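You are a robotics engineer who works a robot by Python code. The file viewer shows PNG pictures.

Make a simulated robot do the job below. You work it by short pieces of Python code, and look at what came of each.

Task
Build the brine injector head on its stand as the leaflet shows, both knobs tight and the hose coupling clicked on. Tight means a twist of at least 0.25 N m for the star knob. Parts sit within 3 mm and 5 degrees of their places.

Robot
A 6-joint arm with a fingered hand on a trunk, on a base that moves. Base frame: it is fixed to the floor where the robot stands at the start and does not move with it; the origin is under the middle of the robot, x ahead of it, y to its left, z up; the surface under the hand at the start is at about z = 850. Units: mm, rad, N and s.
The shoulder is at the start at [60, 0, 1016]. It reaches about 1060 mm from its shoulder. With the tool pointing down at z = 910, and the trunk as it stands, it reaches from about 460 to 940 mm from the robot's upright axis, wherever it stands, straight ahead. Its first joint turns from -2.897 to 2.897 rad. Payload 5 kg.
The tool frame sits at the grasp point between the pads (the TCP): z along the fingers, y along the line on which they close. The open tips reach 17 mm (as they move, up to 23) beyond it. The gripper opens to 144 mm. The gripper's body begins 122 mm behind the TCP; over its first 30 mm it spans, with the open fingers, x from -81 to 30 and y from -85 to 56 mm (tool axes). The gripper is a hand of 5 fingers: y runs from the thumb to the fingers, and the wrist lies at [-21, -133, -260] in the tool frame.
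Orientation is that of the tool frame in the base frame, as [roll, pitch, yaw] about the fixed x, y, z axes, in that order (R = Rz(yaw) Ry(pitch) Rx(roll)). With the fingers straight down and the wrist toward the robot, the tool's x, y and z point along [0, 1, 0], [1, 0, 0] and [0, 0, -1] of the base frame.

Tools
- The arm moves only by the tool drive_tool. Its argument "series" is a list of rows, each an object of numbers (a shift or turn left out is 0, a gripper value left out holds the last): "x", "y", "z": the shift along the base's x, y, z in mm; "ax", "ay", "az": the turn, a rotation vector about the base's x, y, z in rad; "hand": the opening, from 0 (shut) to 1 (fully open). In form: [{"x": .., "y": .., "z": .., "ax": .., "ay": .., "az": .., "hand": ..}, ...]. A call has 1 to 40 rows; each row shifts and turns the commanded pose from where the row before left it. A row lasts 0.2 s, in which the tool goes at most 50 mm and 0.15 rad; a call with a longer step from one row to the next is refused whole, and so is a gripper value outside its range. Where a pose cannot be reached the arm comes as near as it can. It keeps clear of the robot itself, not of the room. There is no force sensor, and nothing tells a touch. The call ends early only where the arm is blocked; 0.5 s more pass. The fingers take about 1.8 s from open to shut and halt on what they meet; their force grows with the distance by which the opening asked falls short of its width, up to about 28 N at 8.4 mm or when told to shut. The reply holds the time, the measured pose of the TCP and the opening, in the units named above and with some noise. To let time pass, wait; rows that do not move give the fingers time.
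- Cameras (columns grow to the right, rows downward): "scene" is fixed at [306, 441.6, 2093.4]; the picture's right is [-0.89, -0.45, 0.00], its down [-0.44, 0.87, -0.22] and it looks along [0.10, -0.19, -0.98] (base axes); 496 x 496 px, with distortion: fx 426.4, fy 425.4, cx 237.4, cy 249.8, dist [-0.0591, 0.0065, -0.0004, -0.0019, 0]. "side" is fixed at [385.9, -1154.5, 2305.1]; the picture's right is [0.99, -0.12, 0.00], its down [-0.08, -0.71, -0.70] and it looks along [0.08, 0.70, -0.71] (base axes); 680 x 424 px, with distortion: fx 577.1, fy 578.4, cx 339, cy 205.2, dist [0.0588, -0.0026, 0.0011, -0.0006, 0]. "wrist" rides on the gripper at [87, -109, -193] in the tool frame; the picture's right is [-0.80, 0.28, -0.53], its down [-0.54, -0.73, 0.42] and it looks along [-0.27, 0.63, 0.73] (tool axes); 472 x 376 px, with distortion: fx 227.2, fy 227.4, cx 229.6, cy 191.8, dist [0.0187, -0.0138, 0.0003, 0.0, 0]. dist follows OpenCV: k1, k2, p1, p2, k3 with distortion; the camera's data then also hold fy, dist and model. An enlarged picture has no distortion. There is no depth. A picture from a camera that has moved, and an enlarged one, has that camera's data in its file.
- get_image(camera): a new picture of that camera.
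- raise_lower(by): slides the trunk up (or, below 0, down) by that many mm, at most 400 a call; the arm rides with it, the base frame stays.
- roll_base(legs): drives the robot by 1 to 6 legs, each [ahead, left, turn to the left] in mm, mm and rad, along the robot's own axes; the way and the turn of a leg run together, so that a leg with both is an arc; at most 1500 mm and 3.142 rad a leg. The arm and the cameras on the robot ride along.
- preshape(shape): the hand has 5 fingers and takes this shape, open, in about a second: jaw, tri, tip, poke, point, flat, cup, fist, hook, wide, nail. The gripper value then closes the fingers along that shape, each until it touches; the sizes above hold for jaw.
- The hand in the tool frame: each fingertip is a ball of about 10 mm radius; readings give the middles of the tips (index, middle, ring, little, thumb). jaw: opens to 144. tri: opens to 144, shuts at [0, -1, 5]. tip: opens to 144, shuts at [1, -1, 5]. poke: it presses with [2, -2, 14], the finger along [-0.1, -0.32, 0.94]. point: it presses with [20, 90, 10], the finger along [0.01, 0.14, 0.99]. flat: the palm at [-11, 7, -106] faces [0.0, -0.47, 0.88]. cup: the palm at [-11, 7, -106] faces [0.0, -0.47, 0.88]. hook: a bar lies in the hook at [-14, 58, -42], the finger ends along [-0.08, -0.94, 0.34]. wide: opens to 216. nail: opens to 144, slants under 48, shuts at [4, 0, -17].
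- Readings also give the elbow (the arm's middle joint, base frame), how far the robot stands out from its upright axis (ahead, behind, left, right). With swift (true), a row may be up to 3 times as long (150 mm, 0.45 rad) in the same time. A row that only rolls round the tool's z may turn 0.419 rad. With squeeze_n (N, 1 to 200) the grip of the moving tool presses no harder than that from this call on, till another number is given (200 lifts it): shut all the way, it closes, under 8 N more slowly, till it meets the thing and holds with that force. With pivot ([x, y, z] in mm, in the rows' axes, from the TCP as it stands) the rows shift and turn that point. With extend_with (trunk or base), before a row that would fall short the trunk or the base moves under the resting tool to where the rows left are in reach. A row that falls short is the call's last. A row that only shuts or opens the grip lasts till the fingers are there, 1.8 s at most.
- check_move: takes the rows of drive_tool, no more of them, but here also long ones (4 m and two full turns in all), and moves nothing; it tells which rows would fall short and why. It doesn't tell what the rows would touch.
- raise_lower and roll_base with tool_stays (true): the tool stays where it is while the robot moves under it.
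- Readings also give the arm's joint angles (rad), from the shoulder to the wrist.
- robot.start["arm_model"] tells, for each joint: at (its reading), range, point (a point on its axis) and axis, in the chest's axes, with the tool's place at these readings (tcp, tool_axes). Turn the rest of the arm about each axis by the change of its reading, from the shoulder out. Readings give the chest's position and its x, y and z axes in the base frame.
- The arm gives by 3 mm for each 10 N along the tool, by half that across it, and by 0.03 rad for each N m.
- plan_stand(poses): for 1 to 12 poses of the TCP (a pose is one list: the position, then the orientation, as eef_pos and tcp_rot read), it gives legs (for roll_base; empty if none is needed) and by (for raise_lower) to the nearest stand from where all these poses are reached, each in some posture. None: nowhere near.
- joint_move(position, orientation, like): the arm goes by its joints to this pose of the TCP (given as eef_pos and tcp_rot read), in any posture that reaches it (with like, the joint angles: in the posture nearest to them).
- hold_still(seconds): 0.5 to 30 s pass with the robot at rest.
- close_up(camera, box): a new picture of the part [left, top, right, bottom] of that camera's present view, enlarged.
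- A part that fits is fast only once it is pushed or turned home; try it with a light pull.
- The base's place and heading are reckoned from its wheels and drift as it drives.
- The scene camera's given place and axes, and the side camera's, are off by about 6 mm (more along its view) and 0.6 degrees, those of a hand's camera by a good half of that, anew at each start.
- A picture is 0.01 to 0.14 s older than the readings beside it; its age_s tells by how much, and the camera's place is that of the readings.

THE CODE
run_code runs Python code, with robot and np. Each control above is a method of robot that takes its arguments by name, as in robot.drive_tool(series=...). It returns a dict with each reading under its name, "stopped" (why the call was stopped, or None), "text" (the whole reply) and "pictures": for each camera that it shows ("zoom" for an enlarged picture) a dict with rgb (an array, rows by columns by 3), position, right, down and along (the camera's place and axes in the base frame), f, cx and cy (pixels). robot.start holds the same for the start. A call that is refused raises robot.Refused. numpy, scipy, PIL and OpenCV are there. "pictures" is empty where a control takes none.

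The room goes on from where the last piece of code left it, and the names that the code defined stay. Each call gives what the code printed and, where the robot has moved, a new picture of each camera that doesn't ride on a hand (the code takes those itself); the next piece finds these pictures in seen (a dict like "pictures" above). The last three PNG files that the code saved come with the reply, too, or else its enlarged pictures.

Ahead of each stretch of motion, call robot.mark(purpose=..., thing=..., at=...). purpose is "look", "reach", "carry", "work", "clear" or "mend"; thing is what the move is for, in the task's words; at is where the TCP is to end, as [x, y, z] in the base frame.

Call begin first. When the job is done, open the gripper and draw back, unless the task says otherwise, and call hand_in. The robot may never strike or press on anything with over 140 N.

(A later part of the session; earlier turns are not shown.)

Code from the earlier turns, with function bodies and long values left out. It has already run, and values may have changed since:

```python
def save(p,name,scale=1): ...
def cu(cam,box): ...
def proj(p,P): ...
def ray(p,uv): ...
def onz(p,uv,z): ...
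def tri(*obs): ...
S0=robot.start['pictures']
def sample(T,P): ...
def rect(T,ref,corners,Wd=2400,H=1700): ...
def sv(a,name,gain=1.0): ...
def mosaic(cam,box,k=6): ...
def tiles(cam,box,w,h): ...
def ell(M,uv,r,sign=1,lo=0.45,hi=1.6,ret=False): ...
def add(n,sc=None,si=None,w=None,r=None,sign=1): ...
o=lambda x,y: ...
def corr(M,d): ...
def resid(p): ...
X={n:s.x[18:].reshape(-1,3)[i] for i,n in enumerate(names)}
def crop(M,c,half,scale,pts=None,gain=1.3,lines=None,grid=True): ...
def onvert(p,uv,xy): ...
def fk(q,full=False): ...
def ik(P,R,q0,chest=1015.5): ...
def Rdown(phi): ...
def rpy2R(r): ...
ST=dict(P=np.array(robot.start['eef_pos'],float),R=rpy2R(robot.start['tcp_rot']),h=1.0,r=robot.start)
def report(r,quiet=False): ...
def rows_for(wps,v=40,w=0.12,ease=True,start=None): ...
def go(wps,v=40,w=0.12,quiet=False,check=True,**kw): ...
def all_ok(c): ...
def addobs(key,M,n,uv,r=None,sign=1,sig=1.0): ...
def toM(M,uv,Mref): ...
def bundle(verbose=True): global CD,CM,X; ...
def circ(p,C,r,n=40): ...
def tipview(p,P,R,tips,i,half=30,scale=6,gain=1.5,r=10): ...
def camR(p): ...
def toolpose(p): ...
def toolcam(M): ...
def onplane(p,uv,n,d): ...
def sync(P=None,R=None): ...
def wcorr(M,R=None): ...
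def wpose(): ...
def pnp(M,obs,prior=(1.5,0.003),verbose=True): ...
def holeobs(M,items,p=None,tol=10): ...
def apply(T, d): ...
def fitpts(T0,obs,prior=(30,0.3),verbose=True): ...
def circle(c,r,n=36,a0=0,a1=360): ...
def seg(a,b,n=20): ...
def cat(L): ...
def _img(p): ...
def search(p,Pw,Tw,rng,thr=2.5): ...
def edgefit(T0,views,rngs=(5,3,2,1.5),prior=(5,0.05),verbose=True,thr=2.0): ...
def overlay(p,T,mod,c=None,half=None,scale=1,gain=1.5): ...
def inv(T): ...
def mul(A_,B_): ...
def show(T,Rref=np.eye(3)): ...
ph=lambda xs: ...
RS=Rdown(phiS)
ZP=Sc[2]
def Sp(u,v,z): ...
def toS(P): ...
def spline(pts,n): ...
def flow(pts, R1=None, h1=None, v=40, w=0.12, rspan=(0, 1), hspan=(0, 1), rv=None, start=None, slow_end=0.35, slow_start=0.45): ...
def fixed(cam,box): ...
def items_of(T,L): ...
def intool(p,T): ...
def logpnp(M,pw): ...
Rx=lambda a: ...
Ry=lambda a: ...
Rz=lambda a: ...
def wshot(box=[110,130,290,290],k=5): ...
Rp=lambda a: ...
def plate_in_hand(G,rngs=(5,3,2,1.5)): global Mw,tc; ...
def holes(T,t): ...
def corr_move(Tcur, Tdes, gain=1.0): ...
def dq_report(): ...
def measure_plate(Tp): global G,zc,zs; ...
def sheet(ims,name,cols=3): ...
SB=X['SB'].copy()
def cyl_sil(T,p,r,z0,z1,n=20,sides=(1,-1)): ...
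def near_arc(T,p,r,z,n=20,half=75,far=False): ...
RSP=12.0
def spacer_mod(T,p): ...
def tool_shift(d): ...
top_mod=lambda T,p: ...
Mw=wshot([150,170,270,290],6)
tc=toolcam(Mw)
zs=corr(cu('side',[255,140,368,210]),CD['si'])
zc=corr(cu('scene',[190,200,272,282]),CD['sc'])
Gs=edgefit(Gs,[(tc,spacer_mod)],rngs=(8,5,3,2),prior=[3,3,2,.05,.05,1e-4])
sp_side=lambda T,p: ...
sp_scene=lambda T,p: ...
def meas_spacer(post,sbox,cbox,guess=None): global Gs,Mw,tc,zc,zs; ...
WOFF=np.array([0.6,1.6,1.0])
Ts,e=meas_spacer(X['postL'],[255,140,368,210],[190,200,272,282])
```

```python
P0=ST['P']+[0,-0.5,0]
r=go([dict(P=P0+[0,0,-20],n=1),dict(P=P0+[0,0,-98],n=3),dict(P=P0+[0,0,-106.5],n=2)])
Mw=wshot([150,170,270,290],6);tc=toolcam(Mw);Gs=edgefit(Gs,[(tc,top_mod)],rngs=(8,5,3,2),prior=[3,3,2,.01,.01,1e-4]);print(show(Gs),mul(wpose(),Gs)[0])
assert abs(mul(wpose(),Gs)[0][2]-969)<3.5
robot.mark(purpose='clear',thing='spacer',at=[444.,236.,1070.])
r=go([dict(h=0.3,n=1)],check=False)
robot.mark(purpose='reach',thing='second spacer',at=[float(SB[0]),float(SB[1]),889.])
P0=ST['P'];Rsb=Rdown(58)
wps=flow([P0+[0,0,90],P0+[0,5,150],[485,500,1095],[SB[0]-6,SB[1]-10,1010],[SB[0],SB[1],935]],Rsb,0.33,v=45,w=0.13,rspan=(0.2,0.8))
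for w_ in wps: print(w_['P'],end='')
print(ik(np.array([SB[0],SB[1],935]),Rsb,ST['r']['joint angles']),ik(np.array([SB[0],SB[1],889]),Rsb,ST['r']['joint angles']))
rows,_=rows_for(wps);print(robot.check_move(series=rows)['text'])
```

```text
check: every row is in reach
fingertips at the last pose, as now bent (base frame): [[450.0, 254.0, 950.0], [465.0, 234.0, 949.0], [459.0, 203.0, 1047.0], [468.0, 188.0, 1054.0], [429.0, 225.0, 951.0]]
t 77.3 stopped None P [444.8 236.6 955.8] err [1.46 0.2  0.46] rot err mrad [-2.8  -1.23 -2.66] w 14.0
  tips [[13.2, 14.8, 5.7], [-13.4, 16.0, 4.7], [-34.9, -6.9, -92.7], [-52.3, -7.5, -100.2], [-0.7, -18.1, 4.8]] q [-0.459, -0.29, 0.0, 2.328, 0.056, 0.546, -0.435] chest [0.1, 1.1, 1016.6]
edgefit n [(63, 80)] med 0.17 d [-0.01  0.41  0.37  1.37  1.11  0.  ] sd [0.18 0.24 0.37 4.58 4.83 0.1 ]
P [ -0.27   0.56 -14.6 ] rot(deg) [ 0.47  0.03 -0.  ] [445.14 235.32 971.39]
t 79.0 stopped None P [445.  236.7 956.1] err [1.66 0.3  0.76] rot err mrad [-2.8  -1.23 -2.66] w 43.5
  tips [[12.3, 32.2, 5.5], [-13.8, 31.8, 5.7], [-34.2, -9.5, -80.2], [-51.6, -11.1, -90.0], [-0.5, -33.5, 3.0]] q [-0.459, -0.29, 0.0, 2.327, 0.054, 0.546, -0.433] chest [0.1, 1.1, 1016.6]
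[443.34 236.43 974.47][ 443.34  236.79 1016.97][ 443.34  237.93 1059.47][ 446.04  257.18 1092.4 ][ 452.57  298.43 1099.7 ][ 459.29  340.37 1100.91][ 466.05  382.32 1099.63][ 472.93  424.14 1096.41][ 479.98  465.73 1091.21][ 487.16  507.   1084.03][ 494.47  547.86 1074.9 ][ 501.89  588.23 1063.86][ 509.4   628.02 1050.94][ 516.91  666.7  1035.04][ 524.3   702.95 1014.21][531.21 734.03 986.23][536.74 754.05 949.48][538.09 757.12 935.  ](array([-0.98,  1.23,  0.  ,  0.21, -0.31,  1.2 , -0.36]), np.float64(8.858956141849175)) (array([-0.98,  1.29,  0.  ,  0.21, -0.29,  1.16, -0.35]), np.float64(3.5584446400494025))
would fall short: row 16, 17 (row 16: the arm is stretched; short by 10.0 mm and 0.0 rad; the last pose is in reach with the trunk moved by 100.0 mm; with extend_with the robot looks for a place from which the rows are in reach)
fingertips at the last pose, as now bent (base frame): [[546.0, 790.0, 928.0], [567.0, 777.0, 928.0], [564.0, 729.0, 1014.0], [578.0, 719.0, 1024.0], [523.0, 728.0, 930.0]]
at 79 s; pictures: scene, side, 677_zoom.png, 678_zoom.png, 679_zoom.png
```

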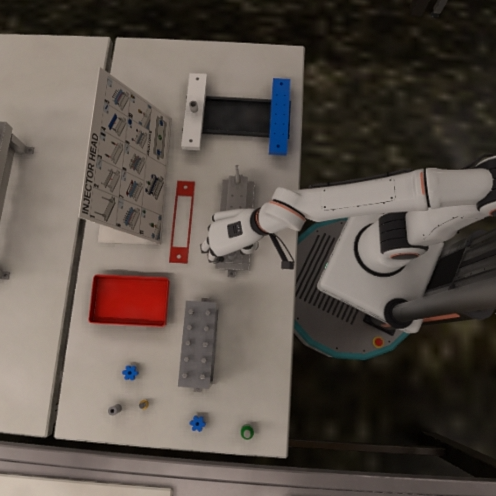

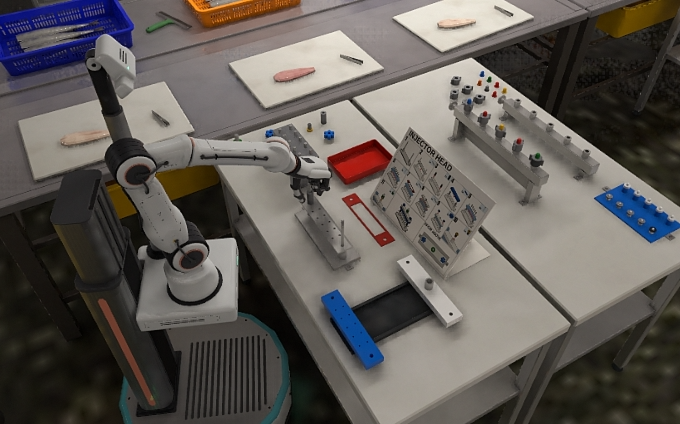

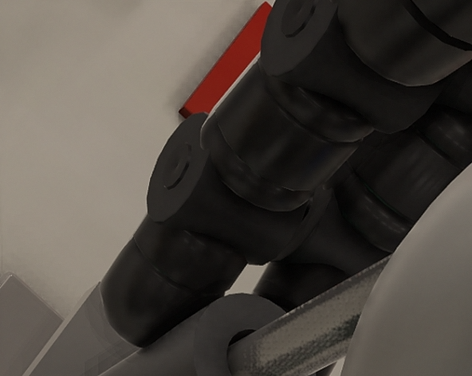

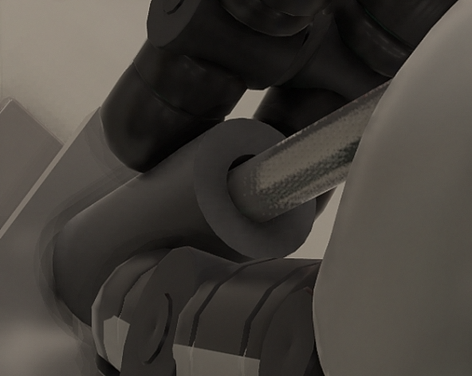

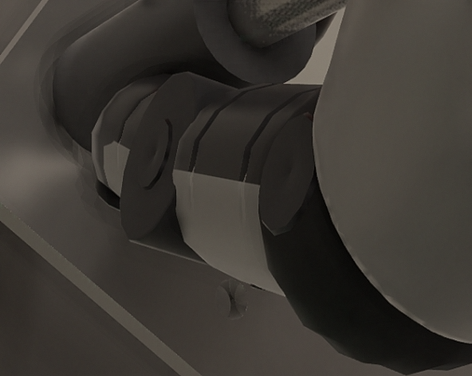

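```python
Rsb=Rdown(62)@Rx(-7)
wps=flow([P0+[0,0,90],P0+[0,5,150],[485,500,1080],[SB[0]-14,SB[1]-25,990],[SB[0]-1,SB[1]-2,935]],Rsb,0.33,v=45,w=0.13,rspan=(0.2,0.8))
print(ik(np.array([SB[0],SB[1],935]),Rsb,ST['r']['joint angles']))
r=go(wps)
Mw=wshot([150,170,270,290],6);tc=toolcam(Mw)
Gs=mul(inv(wpose()),(SB,Rdown(62)));print(show(Gs))
Gs=edgefit(Gs,[(tc,spacer_mod)],rngs=(14,9,5,3,2),prior=[4,4,1,.01,.01,1e-4]);print(show(Gs))
overlay(tc,Gs,spacer_mod,c=(330,380),half=320,scale=1.4).save('a1.png')
Tt=mul((SB,Rdown(62)),inv(Gs));print('true tool',Tt[0],wpose()[0],ST['mP'])
```

```text
(array([-0.96,  1.02,  0.  ,  0.62, -0.1 ,  0.86, -0.4 ]), np.float64(4.4897635455521965e-13))
check: every row is in reach
fingertips at the last pose, as now bent (base frame): [[543.0, 789.0, 932.0], [565.0, 777.0, 932.0], [560.0, 720.0, 1012.0], [574.0, 711.0, 1022.0], [524.0, 725.0, 926.0]]
t 83.6 stopped None P [540.8 753.3 934.1] err [ 3.71 -1.82 -0.9 ] rot err mrad [3.6  3.75 2.1 ] w 47.0
  tips [[11.7, 34.1, 5.6], [-12.0, 33.6, 5.8], [-34.7, -10.1, -78.9], [-50.6, -11.7, -87.8], [-0.5, -35.0, 4.4]] q [-0.955, 0.998, 0.0, 0.658, -0.079, 0.845, -0.417] chest [1.0, 2.7, 1016.1]
P [ 2.92 -1.72 32.07] rot(deg) [ 6.87 -0.29  0.06]
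edgefit n [(131, 140)] med 0.15 d [-0.6  -1.95  1.15  4.26  1.76  0.  ] sd [0.08 0.11 0.23 1.09 1.   0.1 ]
P [ 2.32 -3.67 33.23] rot(deg) [ 7.11 -0.19  0.05]
true tool [540.02 755.57 936.65] [539.82 753.81 935.27] [540.8 753.3 934.1]
at 84 s; pictures: scene, side, a1.png
```

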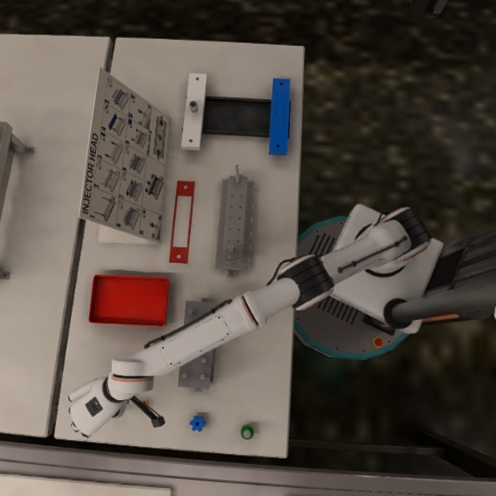

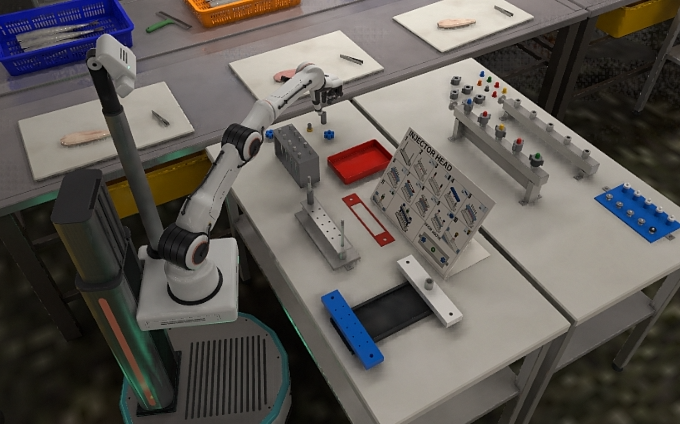

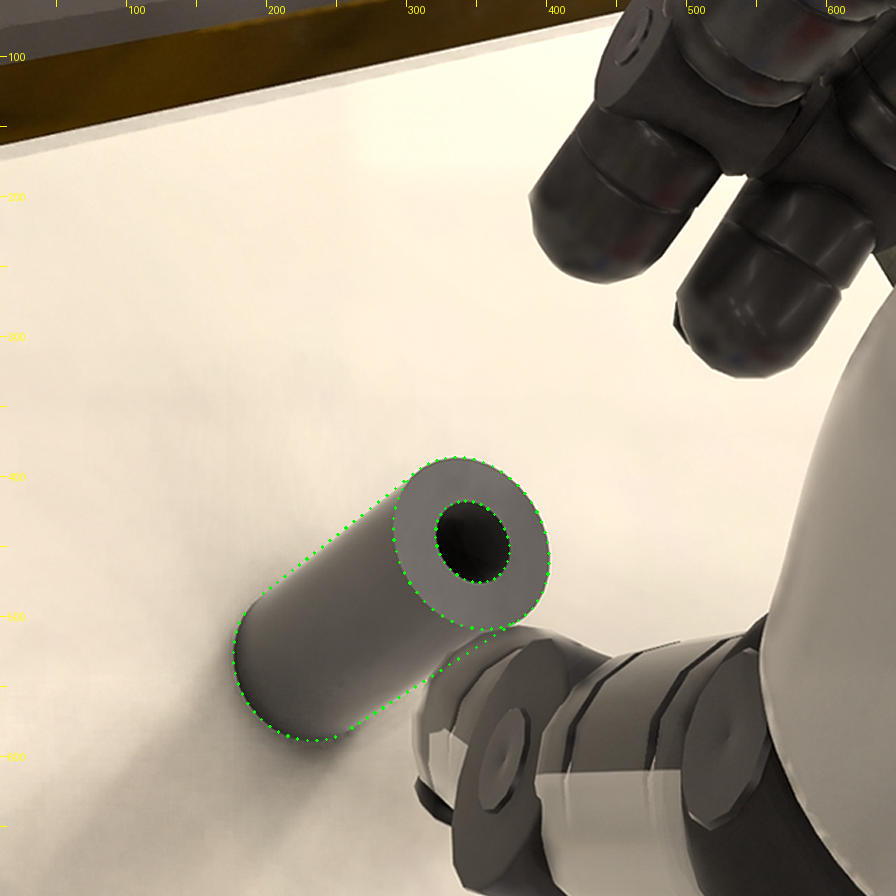

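```python
d=Gs[0]+17*Gs[1][:,2]-[-0.1,0.3,3];Pg=tool_shift(d);Rg2=ST['R']@Rx(3)
r=go([dict(P=Pg+[0,0,15],R=Rg2,h=0.3,n=1),dict(P=Pg,h=0.26,n=2),dict(h=0,n=1)],check=True,squeeze_n=12)
Mw=wshot([150,170,270,290],6);tc=toolcam(Mw)
Gs=edgefit((np.array([-0.2,1.3,-14.]),Rx(4)),[(tc,spacer_mod)],rngs=(12,8,5,3,2),prior=[4,4,2,.05,.05,1e-4]);print(show(Gs))
overlay(tc,Gs,spacer_mod,c=(400,400),half=250,scale=1.6).save('a2.png')
assert 10<ST['r']['width']<25
robot.mark(purpose='carry',thing='second spacer',at=[529.,33.,956.])
Rp_=Rdown(25)@Gs[1].T;Pt=X['postR']+[0,0,50+9]-Rp_@Gs[0]+[-0.8,1.2,0];P0=ST['P']
wps=flow([P0+[-4,-8,60],[515,640,1085],[540,330,1125],Pt+[8,90,30],Pt],Rp_,None,v=45,w=0.13,rspan=(0.15,0.9))
for w_ in wps: print(w_['P'],end='')
r=go(wps)
print(proj(S0['side'],X['postR']),proj(S0['scene'],X['postR']))
SBOX=[288,185,401,255];CBOX=[198,125,280,207]
Ts,e=meas_spacer(X['postR'],SBOX,CBOX)
```

```text
check: every row is in reach
fingertips at the last pose, as now bent (base frame): [[542.0, 791.0, 883.0], [564.0, 779.0, 883.0], [560.0, 725.0, 965.0], [574.0, 716.0, 974.0], [520.0, 725.0, 880.0]]
t 87.0 stopped None P [536.4 754.2 888.4] err [ 1.54 -1.77  0.89] rot err mrad [-1.44  4.16  0.1 ] w 12.5
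  tips [[12.3, 13.4, 5.7], [-11.8, 15.2, 4.8], [-36.9, -7.8, -92.8], [-52.4, -7.8, -99.8], [0.9, -19.8, 4.5]] q [-0.962, 1.075, 0.0, 0.614, -0.106, 0.867, -0.405] chest [1.0, 2.8, 1016.1]
edgefit n [(124, 140)] med 0.15 d [-0.5  -1.09 -1.58  0.13 16.4   0.  ] sd [0.07 0.1  0.16 1.03 0.89 0.1 ]
P [ -0.7    0.21 -15.58] rot(deg) [ 4.01  0.94 -0.03]
[533.47 752.21 907.04][529.99 737.07 948.47][526.19 715.26 986.82][ 522.27  688.99 1022.26][ 520.09  655.58 1051.1 ][ 520.07  616.59 1072.02][ 521.54  574.9  1086.9 ][ 524.03  531.92 1097.37][ 527.23  488.32 1104.56][ 530.59  444.45 1109.86][ 533.5   400.44 1114.22][ 535.87  356.31 1117.46][ 537.58  312.06 1119.32][ 538.45  267.76 1119.46][ 538.25  223.5  1117.38][ 537.16  179.42 1112.9 ][ 535.42  135.67 1106.1 ][ 533.01   92.4  1096.86][ 529.9    49.8  1085.09][ 528.64   35.08 1080.36]check: every row is in reach
fingertips at the last pose, as now bent (base frame): [[537.0, 51.0, 1074.0], [549.0, 30.0, 1076.0], [532.0, -3.0, 1171.0], [538.0, -18.0, 1179.0], [512.0, 27.0, 1074.0]]
t 92.1 stopped None P [ 531.2   34.7 1079. ] err [ 2.56 -0.38 -1.36] rot err mrad [ 1.99  1.31 -3.99] w 11.0
  tips [[13.3, 13.7, 6.0], [-12.7, 15.2, 6.3], [-35.2, -4.7, -93.1], [-52.3, -7.3, -99.7], [0.0, -18.7, 4.2]] q [0.131, -0.297, 0.0, 2.049, 0.239, 0.948, -1.052] chest [-0.7, 1.3, 1015.7]
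[[339.83 217.3 ]] [[231.01 165.88]]
edgefit n [(121, 140)] med 0.15 d [-0.6   0.79  0.05  6.09 -3.46 -0.  ] sd [0.08 0.1  0.16 1.06 0.94 0.1 ]
P [ -1.3    0.99 -15.53] rot(deg) [ 4.36  0.74 -0.02]
wrist: bottom [3.28 0.59 7.29]
edgefit n [(105, 120), (44, 46)] med 0.38 d [-1.35 -1.27  0.59  0.38 10.78 -0.  ] sd [0.09 0.06 0.08 2.23 2.61 0.1 ]
fixed: bottom [2.   0.95 8.89] P [ 531.64   34.27 1095.81] rot(deg) [4.97 1.09 0.13]
at 92 s; pictures: scene, side, a2.png, a1.png
```

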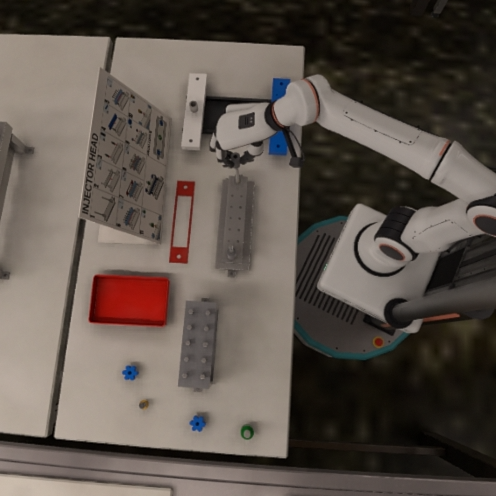

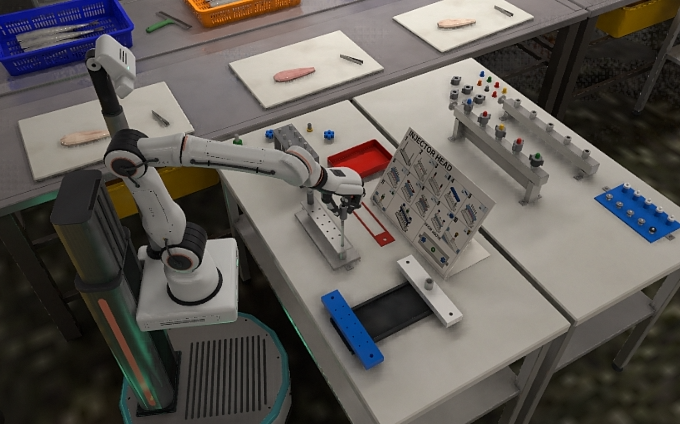

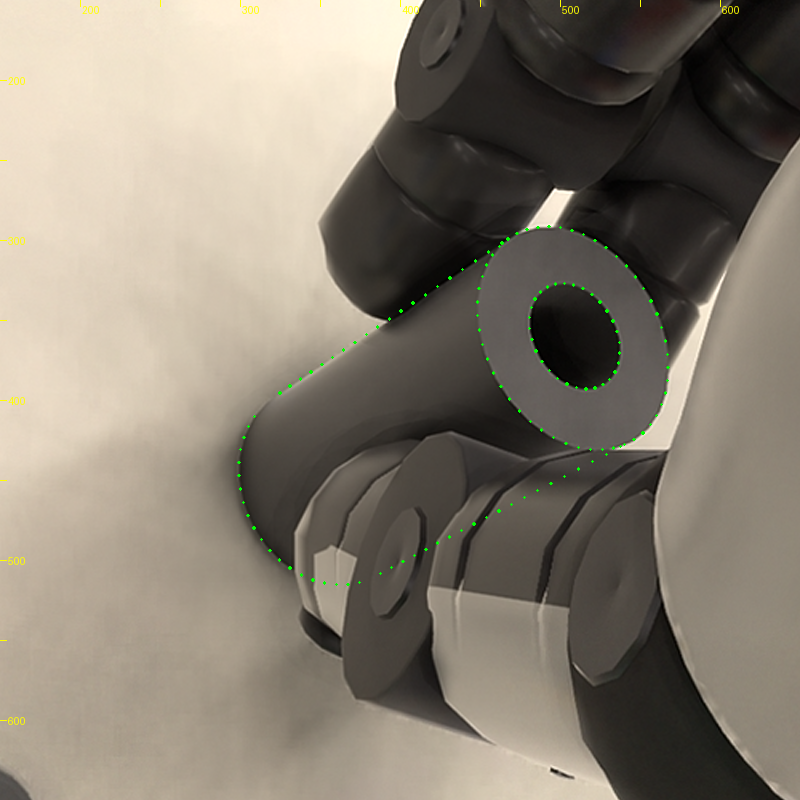

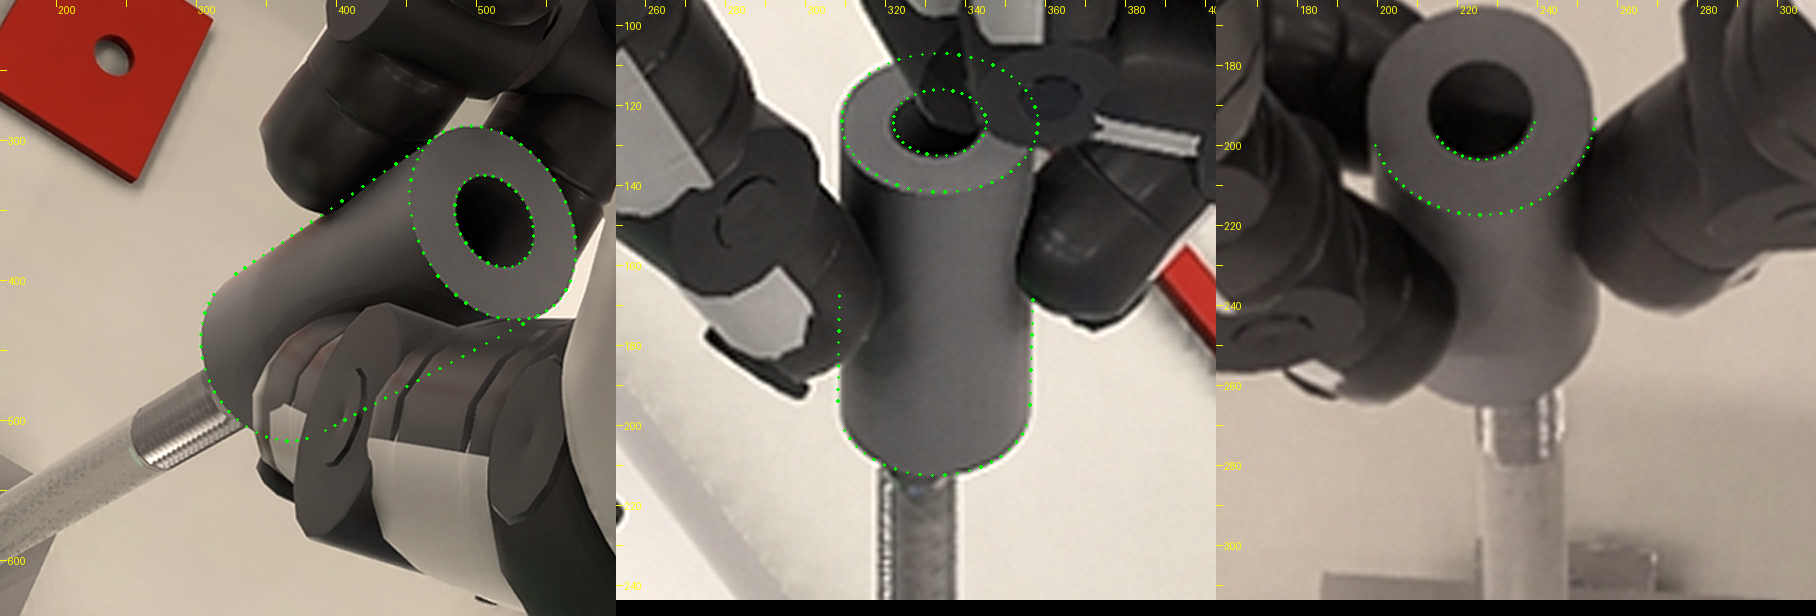

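```python
r=go([dict(P=ST['P']+[-1.3,-0.6,-4.5],n=1),dict(P=ST['P']+[-1.3,-0.6,-7.5],n=2)],check=False);dq_report()
WOFF=np.array([0.0,0.8,1.0])
Ts,e=meas_spacer(X['postR'],SBOX,CBOX)
```

```text
t 93.2 stopped None P [ 529.6   32.7 1071.2] err [ 2.26 -1.78 -1.66] rot err mrad [ 1.99  1.31 -3.99] w 11.0
  tips [[13.3, 13.7, 6.0], [-12.7, 15.2, 6.3], [-35.2, -4.7, -93.1], [-52.3, -7.3, -99.7], [0.0, -18.7, 4.2]] q [0.136, -0.3, 0.0, 2.07, 0.255, 0.932, -1.066] chest [-0.7, 1.3, 1015.8]
cmd dq [  2.25  -1.44   0.    19.48  14.9  -17.67  -9.36] meas [  5.  -3.   0.  21.  16. -16. -14.]
edgefit n [(119, 140)] med 0.13 d [ 0.01 -0.02 -0.03 -0.03  0.03  0.  ] sd [0.08 0.11 0.16 1.09 0.93 0.1 ]
P [ -1.29   0.98 -15.56] rot(deg) [ 4.35  0.74 -0.02]
wrist: bottom [ 1.03 -1.56  1.28]
edgefit n [(102, 120), (44, 46)] med 0.26 d [-0.94  0.2  -1.06 -0.22  3.86 -0.  ] sd [0.07 0.07 0.09 2.1  2.28 0.1 ]
fixed: bottom [-0.1  -0.56  1.22] P [ 529.15   32.67 1088.14] rot(deg) [4.52 0.99 0.19]
at 93 s; pictures: scene, side, a1.png
```

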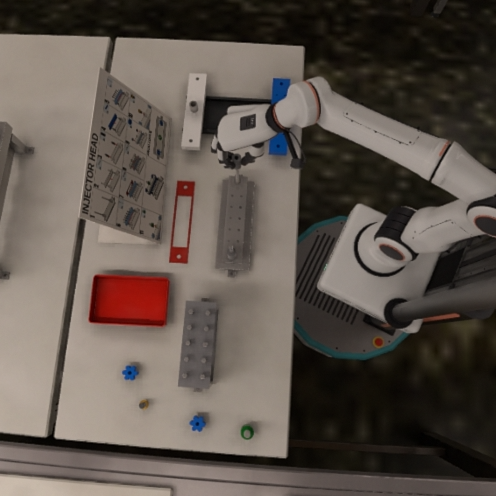

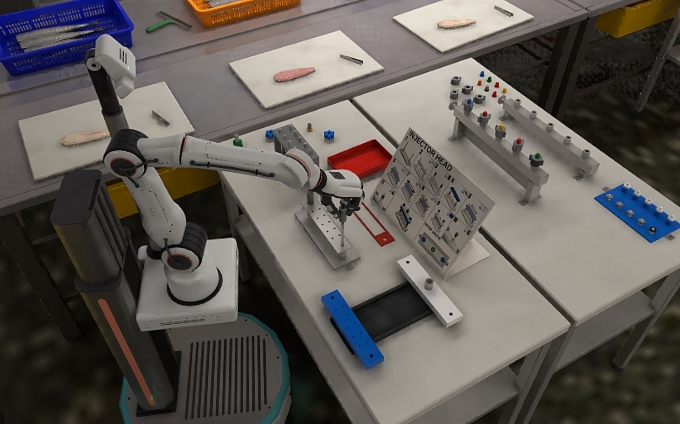

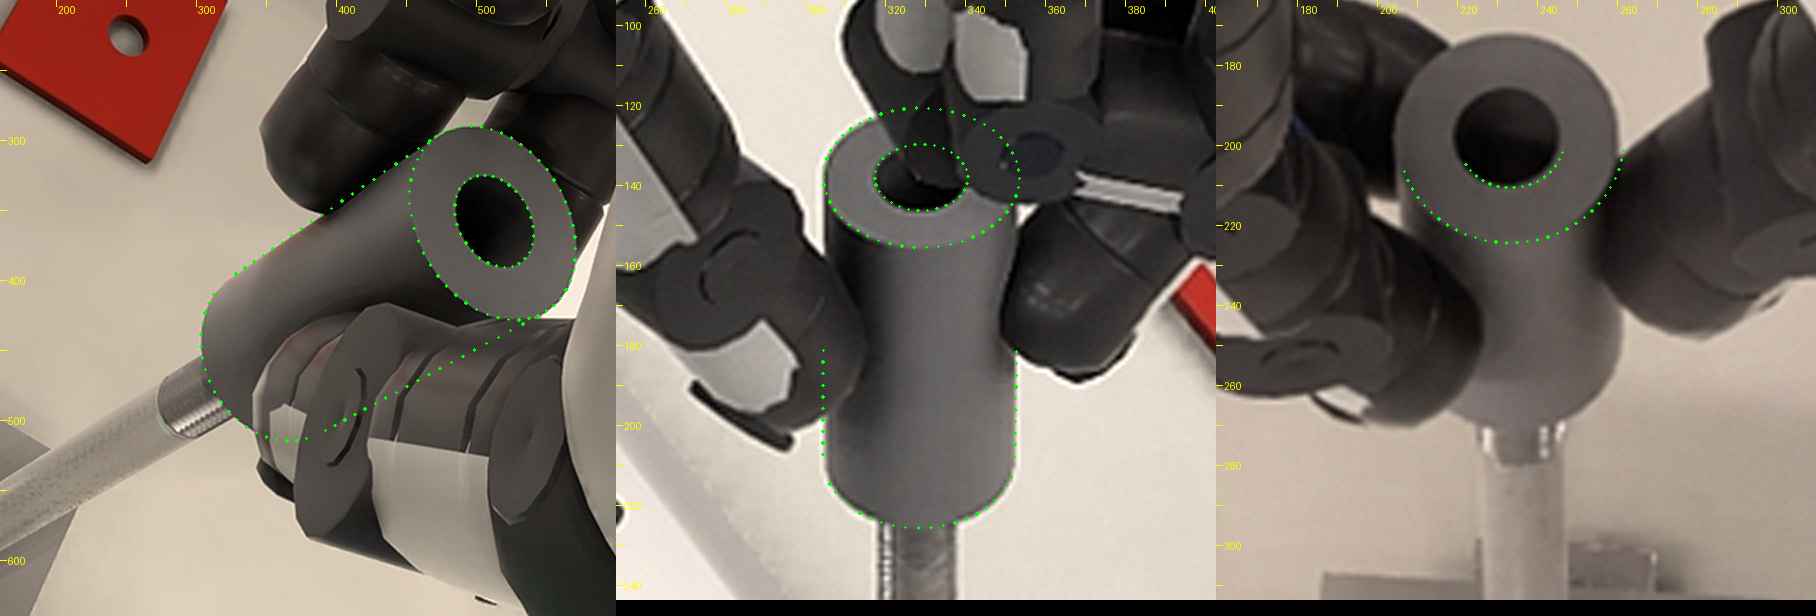

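```python
z0=ST['mP'][2]
r=go([dict(P=ST['P']+[0,0.2,-11],n=3)],check=False)
Mw=wshot([150,170,270,290],6);tc=toolcam(Mw);G2=edgefit(Gs,[(tc,top_mod)],rngs=(8,5,3,2),prior=[3,3,2,.01,.01,1e-4]);print(show(G2))
assert ST['mP'][2]<z0-9 and abs(G2[0][2]-Gs[0][2])<1.5
P0=ST['P']
r=go([dict(P=P0+[0,0,-20],n=1),dict(P=P0+[0,0,-99],n=3),dict(P=P0+[0,0,-109],n=2)])
Mw=wshot([150,170,270,290],6);tc=toolcam(Mw);G2=edgefit(Gs,[(tc,top_mod)],rngs=(8,5,3,2),prior=[3,3,2,.01,.01,1e-4]);print(show(G2),mul(wpose(),G2)[0])
assert abs(mul(wpose(),G2)[0][2]-969)<3.5
robot.mark(purpose='clear',thing='second spacer',at=[529.,33.,1065.])
r=go([dict(h=0.3,n=1)],check=False)
Bc=(X['B0']+X['B1'])/2;dB=X['B0']-X['B1'];phiB=np.degrees(np.arctan2(dB[1],dB[0]))-90;RB=Rdown(phiB);print(Bc,phiB)
robot.mark(purpose='reach',thing='blue needle bar',at=[float(Bc[0]),float(Bc[1]),878.])
P0=ST['P']
wps=flow([P0+[0,0,80],P0+[0,-5,135],[Bc[0]+3,Bc[1]+50,1060],[Bc[0]-1,Bc[1]+1,925]],RB,0.53,v=45,w=0.13,rspan=(0.3,0.8),hspan=(0.25,0.7))
for w_ in wps: print(w_['P'],end='')
r=go(wps)
Mw=wshot();tc=toolcam(Mw)
barw=cat([circle((110,0,0),5.55,60)]+[circle(c,2.05,24) for c in [(68,13,0),(34,13,0),(0,13,0),(68,-13,0),(34,-13,0)]]+[seg((30,28,0),(125,28,0)),seg((30,-28,0),(125,-28,0))])
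G=edgefit(mul(inv(wpose()),(Bc,RB)),[(tc,barw)],rngs=(12,8,5,3,2),prior=[4,4,1,.01,.01,.01]);print(show(G))
overlay(tc,G,barw,c=(400,420),half=(400,330),scale=1.3).save('a1.png')
```

```text
t 94.2 stopped None P [ 529.5   34.4 1057.9] err [ 2.16 -0.28 -3.96] rot err mrad [ 1.99  1.31 -3.99] w 11.1
  tips [[13.6, 12.1, 6.2], [-13.7, 15.8, 4.8], [-35.2, -4.7, -93.1], [-52.3, -7.3, -99.7], [0.0, -18.7, 4.2]] q [0.134, -0.298, 0.0, 2.1, 0.278, 0.901, -1.077] chest [-0.7, 1.3, 1015.8]
edgefit n [(73, 80)] med 0.13 d [ -0.18  -0.27   0.29 -15.8    1.06   0.  ] sd [0.19 0.25 0.38 3.93 4.03 0.1 ]
P [ -1.46   0.7  -15.27] rot(deg) [ 3.45  0.8  -0.03]
check: every row is in reach
fingertips at the last pose, as now bent (base frame): [[535.0, 51.0, 947.0], [548.0, 28.0, 948.0], [532.0, -2.0, 1045.0], [538.0, -18.0, 1052.0], [512.0, 26.0, 947.0]]
t 95.7 stopped None P [527.9  33.1 952.5] err [ 0.56 -1.58 -0.36] rot err mrad [ 1.99  1.31 -3.99] w 11.1
  tips [[13.3, 12.8, 6.0], [-13.7, 15.8, 4.8], [-35.2, -4.7, -93.1], [-52.3, -7.3, -99.7], [0.0, -18.7, 4.2]] q [0.136, -0.213, 0.0, 2.293, 0.567, 0.628, -1.269] chest [-0.4, 1.3, 1015.8]
edgefit n [(69, 80)] med 0.19 d [-0.15  0.2   0.08 -9.23 -1.34 -0.  ] sd [0.21 0.28 0.43 4.9  4.35 0.1 ]
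P [ -1.44   1.18 -15.48] rot(deg) [ 3.83  0.67 -0.02] [529.18  32.13 969.36]
t 97.4 stopped None P [528.1  32.9 952.7] err [ 0.76 -1.78 -0.16] rot err mrad [ 1.99  1.31 -3.99] w 44.6
  tips [[12.0, 32.0, 5.2], [-11.6, 31.7, 5.3], [-35.6, -8.2, -80.6], [-51.6, -11.3, -89.5], [0.2, -33.3, 4.1]] q [0.136, -0.213, 0.0, 2.295, 0.571, 0.628, -1.272] chest [-0.7, 1.3, 1015.8]
[ 519.11 -242.34  889.28] 22.74274816170322
[527.34  34.64 972.02][ 527.34   34.16 1014.6 ][ 527.34   32.45 1057.14][ 526.63    0.1  1077.77][ 525.64  -42.43 1077.77][ 524.64  -84.77 1073.47][ 523.55 -125.8  1062.51][ 522.31 -162.72 1041.57][ 521.03 -193.41 1012.22][ 519.75 -217.54  977.22][ 518.52 -236.    938.91][ 518.11 -241.34  925.  ]check: every row is in reach
fingertips at the last pose, as now bent (base frame): [[545.0, -219.0, 919.0], [554.0, -241.0, 919.0], [525.0, -278.0, 1005.0], [530.0, -294.0, 1013.0], [488.0, -255.0, 920.0]]
t 101.0 stopped None P [ 518.5 -241.8  923.8] err [ 0.39 -0.46 -1.2 ] rot err mrad [ 4.    3.4  -0.73] w 75.1
  tips [[11.6, 47.8, 5.3], [-12.3, 48.2, 5.5], [-35.1, -9.6, -79.2], [-51.9, -12.2, -86.3], [0.0, -48.1, 3.5]] q [0.74, 0.152, 0.0, 1.953, 0.492, 1.051, -1.871] chest [0.6, -1.2, 1015.9]
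edgefit n [(216, 220)] med 0.38 d [ 0.2  -0.53 -0.5   0.08  1.42 -1.62] sd [0.03 0.08 0.16 2.   2.48 1.31]
P [-0.72  1.53 35.14] rot(deg) [-0.08 -0.12 -0.11]
at 101 s; pictures: scene, side, a1.png
```

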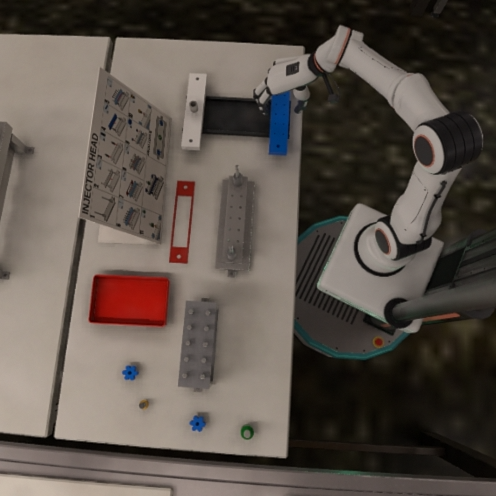

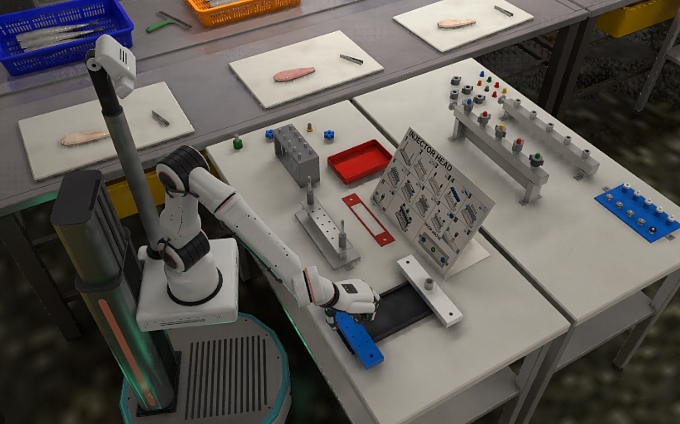

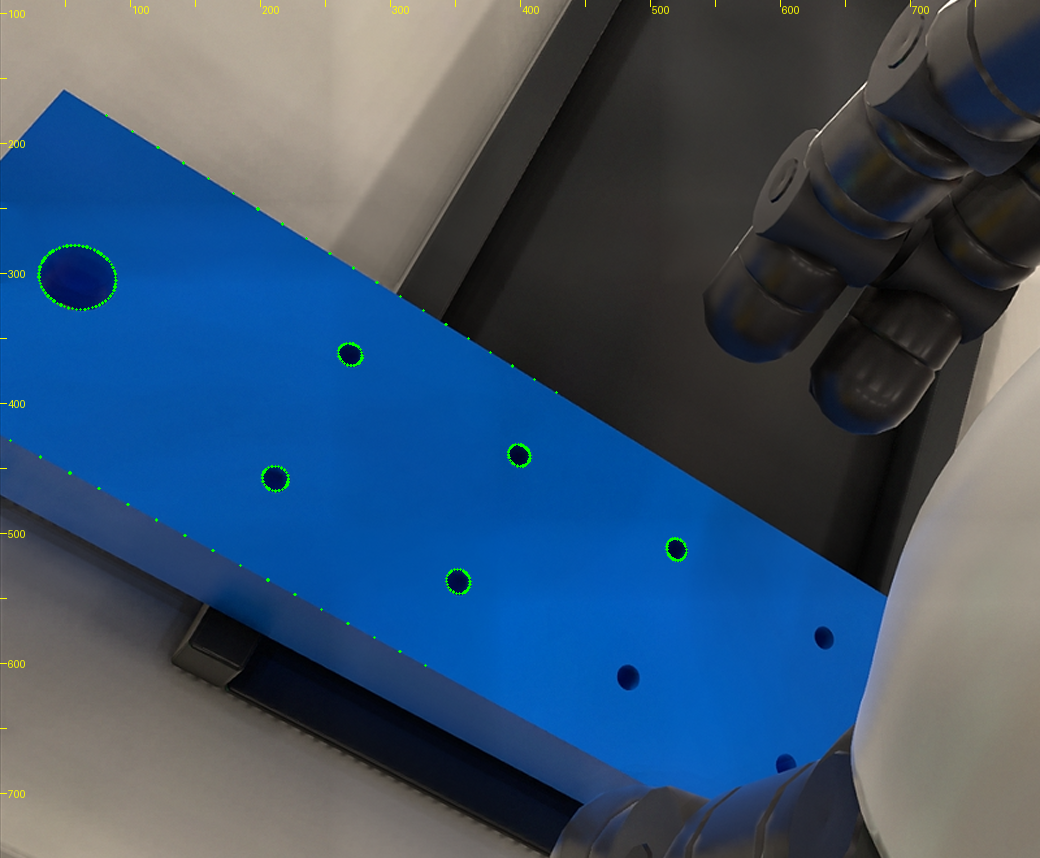

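```python
d=G[0]-[-0.2,-0.3,-11.5]
r=go([dict(P=tool_shift(d*[1,1,0.65]),h=0.5,n=1),dict(P=tool_shift(d),h=0.47,n=2),dict(h=0,n=1)],check=False,squeeze_n=22)
def bar_in_hand(G,rngs=(10,6,3,2),mod=None):
    global Mw,tc
    mod=mod or barw
    Mw=wshot();tc=toolcam(Mw);G=edgefit(G,[(tc,mod)],rngs=rngs,prior=(3,0.03),thr=1.0);print(show(G));overlay(tc,G,mod,c=(400,400),half=(400,350),scale=1.2).save('a2.png')
    print([G[1].T@(np.array(ST['r']['fingertips'][i])-G[0]) for i in (0,1,4)]);return G
G=bar_in_hand((np.array([-0.2,-0.3,-11.5]),np.eye(3)))
robot.mark(purpose='carry',thing='blue needle bar',at=[486.5,134.5,984.])
r=go([dict(P=ST['P']+[0,0,5],n=1),dict(P=ST['P']+[0,0,32],n=2)],check=False)
G=bar_in_hand(G)
```

```text
t 103.5 stopped None P [ 519.7 -242.   876.9] err [-0.29 -0.88 -1.46] rot err mrad [ 4.    3.4  -0.73] w 51.0
  tips [[12.6, 34.7, 4.6], [-12.8, 34.6, 5.1], [-35.4, -9.6, -85.9], [-50.9, -9.6, -95.0], [-0.2, -35.4, 3.5]] q [0.735, 0.218, 0.0, 1.995, 0.588, 0.958, -1.944] chest [0.7, -1.3, 1015.8]
edgefit n [(217, 220)] med 0.43 d [-0.14 -1.25  0.29 -1.13 -3.43 -2.59] sd [0.03 0.09 0.15 1.53 2.24 1.43]
P [ -0.34  -1.55 -11.21] rot(deg) [-0.06 -0.2  -0.15]
[array([12.9 , 36.27, 15.81]), array([-12.5,  36.1,  16.4]), array([  0.28, -33.86,  14.68])]
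t 104.7 stopped None P [ 521.4 -243.2  910.5] err [ 1.41 -2.08  0.14] rot err mrad [ 3.61  4.32 -0.73] w 50.1
  tips [[12.6, 34.7, 4.6], [-12.8, 34.6, 5.1], [-36.1, -6.4, -93.5], [-51.7, -7.9, -99.5], [-0.2, -35.4, 3.5]] q [0.738, 0.175, 0.0, 1.958, 0.517, 1.025, -1.888] chest [0.9, -1.4, 1015.8]
edgefit n [(217, 220)] med 0.44 d [-0.08 -0.18  0.38 -5.22  5.24  1.74] sd [0.03 0.09 0.15 1.54 2.19 1.41]
P [ -0.42  -1.73 -10.83] rot(deg) [-0.36  0.1  -0.05]
[array([12.96, 36.35, 15.68]), array([-12.44,  36.22,  16.14]), array([  0.22, -33.76,  14.12])]
at 105 s; pictures: scene, side, a2.png
```

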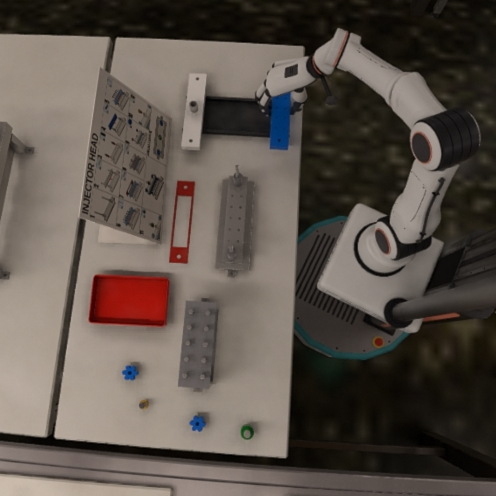

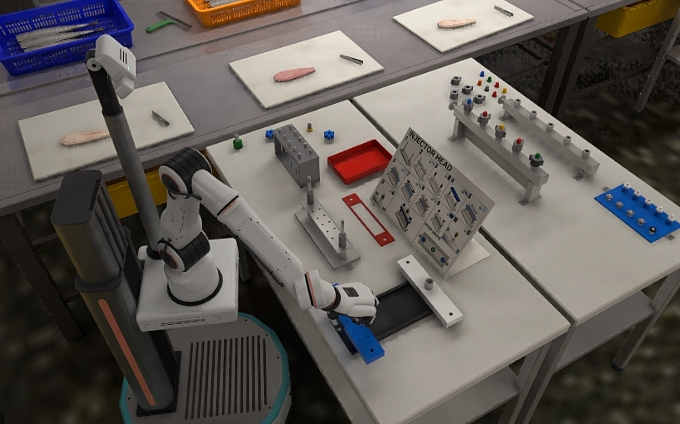

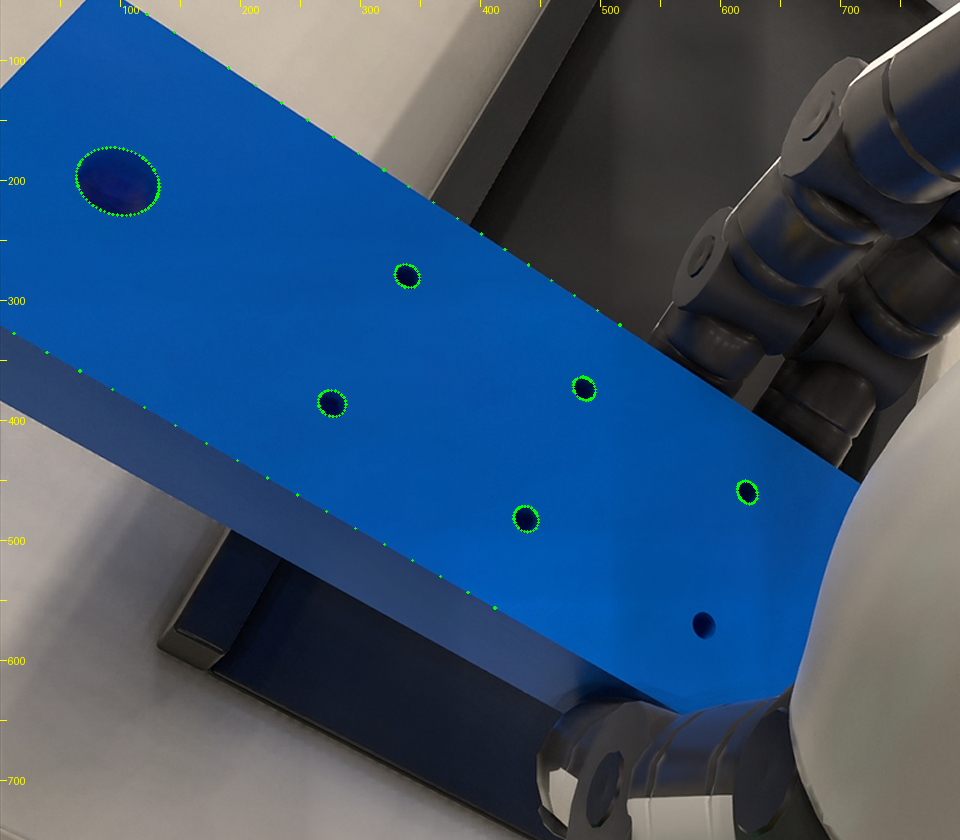

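```python
Pm,Tm=seg((30,-28,25),(125,-28,25),30);q,n,ok=search(tc,G[0]+Pm@G[1].T,Tm@G[1].T,9,thr=4)
TB=float(np.median([(G[1].T@(onplane(tc,u_,G[1][:,1],G[1][:,1]@G[0]-28)-G[0]))[2] for u_ in q[ok]]));print('thickness',TB);TB=round(TB)
Tg=mul((Sp(0,0,ZP+TB+8),RS),inv(G));P0=ST['P'];Pt=Tg[0]+[-1.0,0.3,0]
wps=flow([P0+[0,0,110],P0+[-2,40,172],Pt+[6,-60,22],Pt],Tg[1],v=40,w=0.1,rspan=(0.15,0.85))
for w_ in wps:
    T_=mul((w_['P'],w_['R']),G);print(toS(T_[0]+T_[1]@[130,0,TB]),end='')
r=go(wps)
bar_s=cat([circle((-110,0,0),5.55,50)]+[circle(c,2.05,16) for c in ph((-68,-34))]+[seg((-130,-28,0),(-130,28,0),14),seg((-130,-28,0),(-30,-28,0),20),seg((-130,28,0),(-40,28,0),20),seg((60,-28,0),(130,-28,0),14)])
bar_c=cat([circle((110,0,0),5.55,50)]+[circle(c,2.05,16) for c in ph((68,34))]+[seg((30,28,0),(130,28,0),20),seg((30,-28,0),(130,-28,0),20)])
def measure_bar(t,ms,mc,mw=None,sbox=[285,158,398,228]):
    global zs,zc,G
    G=bar_in_hand(G,(5,3,2),mw);Tw=mul(wpose(),G);holes(Tw,t)
    zs=corr(cu('side',sbox),CD['si']);zc=corr(cu('scene',[195,183,277,265]),CD['sc'])
    Tp=edgefit((Tw[0]+[0.2,0.8,0.3],Tw[1]),[(zs,ms),(zc,mc)],rngs=(4,3,2,1.5),prior=(1.5,0.01),thr=1.5);print(show(Tp,RS));holes(Tp,t)
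    sheet([overlay(zs,Tp,ms,scale=2.5),overlay(zc,Tp,mc,scale=2.5)],'a1.png',3);return Tp
Tp=measure_bar(TB,bar_s,bar_c)
```

```text
thickness 21.986272937418313
[-229.59 -115.79  917.38][-228.09 -115.25  957.25][-223.96 -113.76  996.89][-213.69 -110.04 1035.11][-184.12 -100.07 1057.89][-146.92  -88.08 1065.66][-109.01  -76.01 1068.66][ -70.97  -63.95 1069.27][ -32.92  -51.93 1068.47][   5.1   -39.95 1066.6 ][  43.04  -28.03 1063.3 ][  80.79  -16.23 1057.96][ 117.97   -4.71 1049.26][ 130.66   -0.81 1044.93]check: every row is in reach
fingertips at the last pose, as now bent (base frame): [[516.0, 160.0, 1050.0], [526.0, 136.0, 1050.0], [497.0, 99.0, 1148.0], [502.0, 84.0, 1155.0], [455.0, 121.0, 1051.0]]
t 108.5 stopped None P [ 487.3  134.9 1052.5] err [ 0.54 -0.82 -3.59] rot err mrad [-1.04  1.99 -1.72] w 49.9
  tips [[12.6, 34.7, 4.6], [-12.8, 34.6, 5.1], [-36.1, -6.4, -93.5], [-51.7, -7.9, -99.5], [-0.2, -35.4, 3.5]] q [-0.204, -0.367, 0.0, 2.143, -0.059, 0.862, -0.503] chest [0.7, 1.6, 1015.9]
edgefit n [(217, 220)] med 0.43 d [-0.09  0.11  0.24  0.15  2.49 -0.18] sd [0.03 0.11 0.17 1.44 2.26 1.44]
P [ -0.51  -1.62 -10.59] rot(deg) [-0.36  0.25 -0.06]
[array([13.01, 36.24, 15.47]), array([-12.39,  36.11,  15.86]), array([  0.28, -33.86,  13.88])]
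hole 110 bottom in S [ 0.37 -0.59  3.95]
hole -110 bottom in S [ 0.05 -0.68  3.63]
edgefit n [(177, 182), (154, 154)] med 0.18 d [-0.46 -0.64  0.86 -3.58 -3.42 -6.77] sd [0.03 0.06 0.09 1.72 2.63 0.34]
P [ 485.49  134.49 1063.88] rot(deg) [-0.02 -0.18  0.41]
hole 110 bottom in S [0.52 0.01 4.6 ]
hole -110 bottom in S [ 0.2  -1.57  5.3 ]
at 109 s; pictures: scene, side, a2.png, a1.png
```

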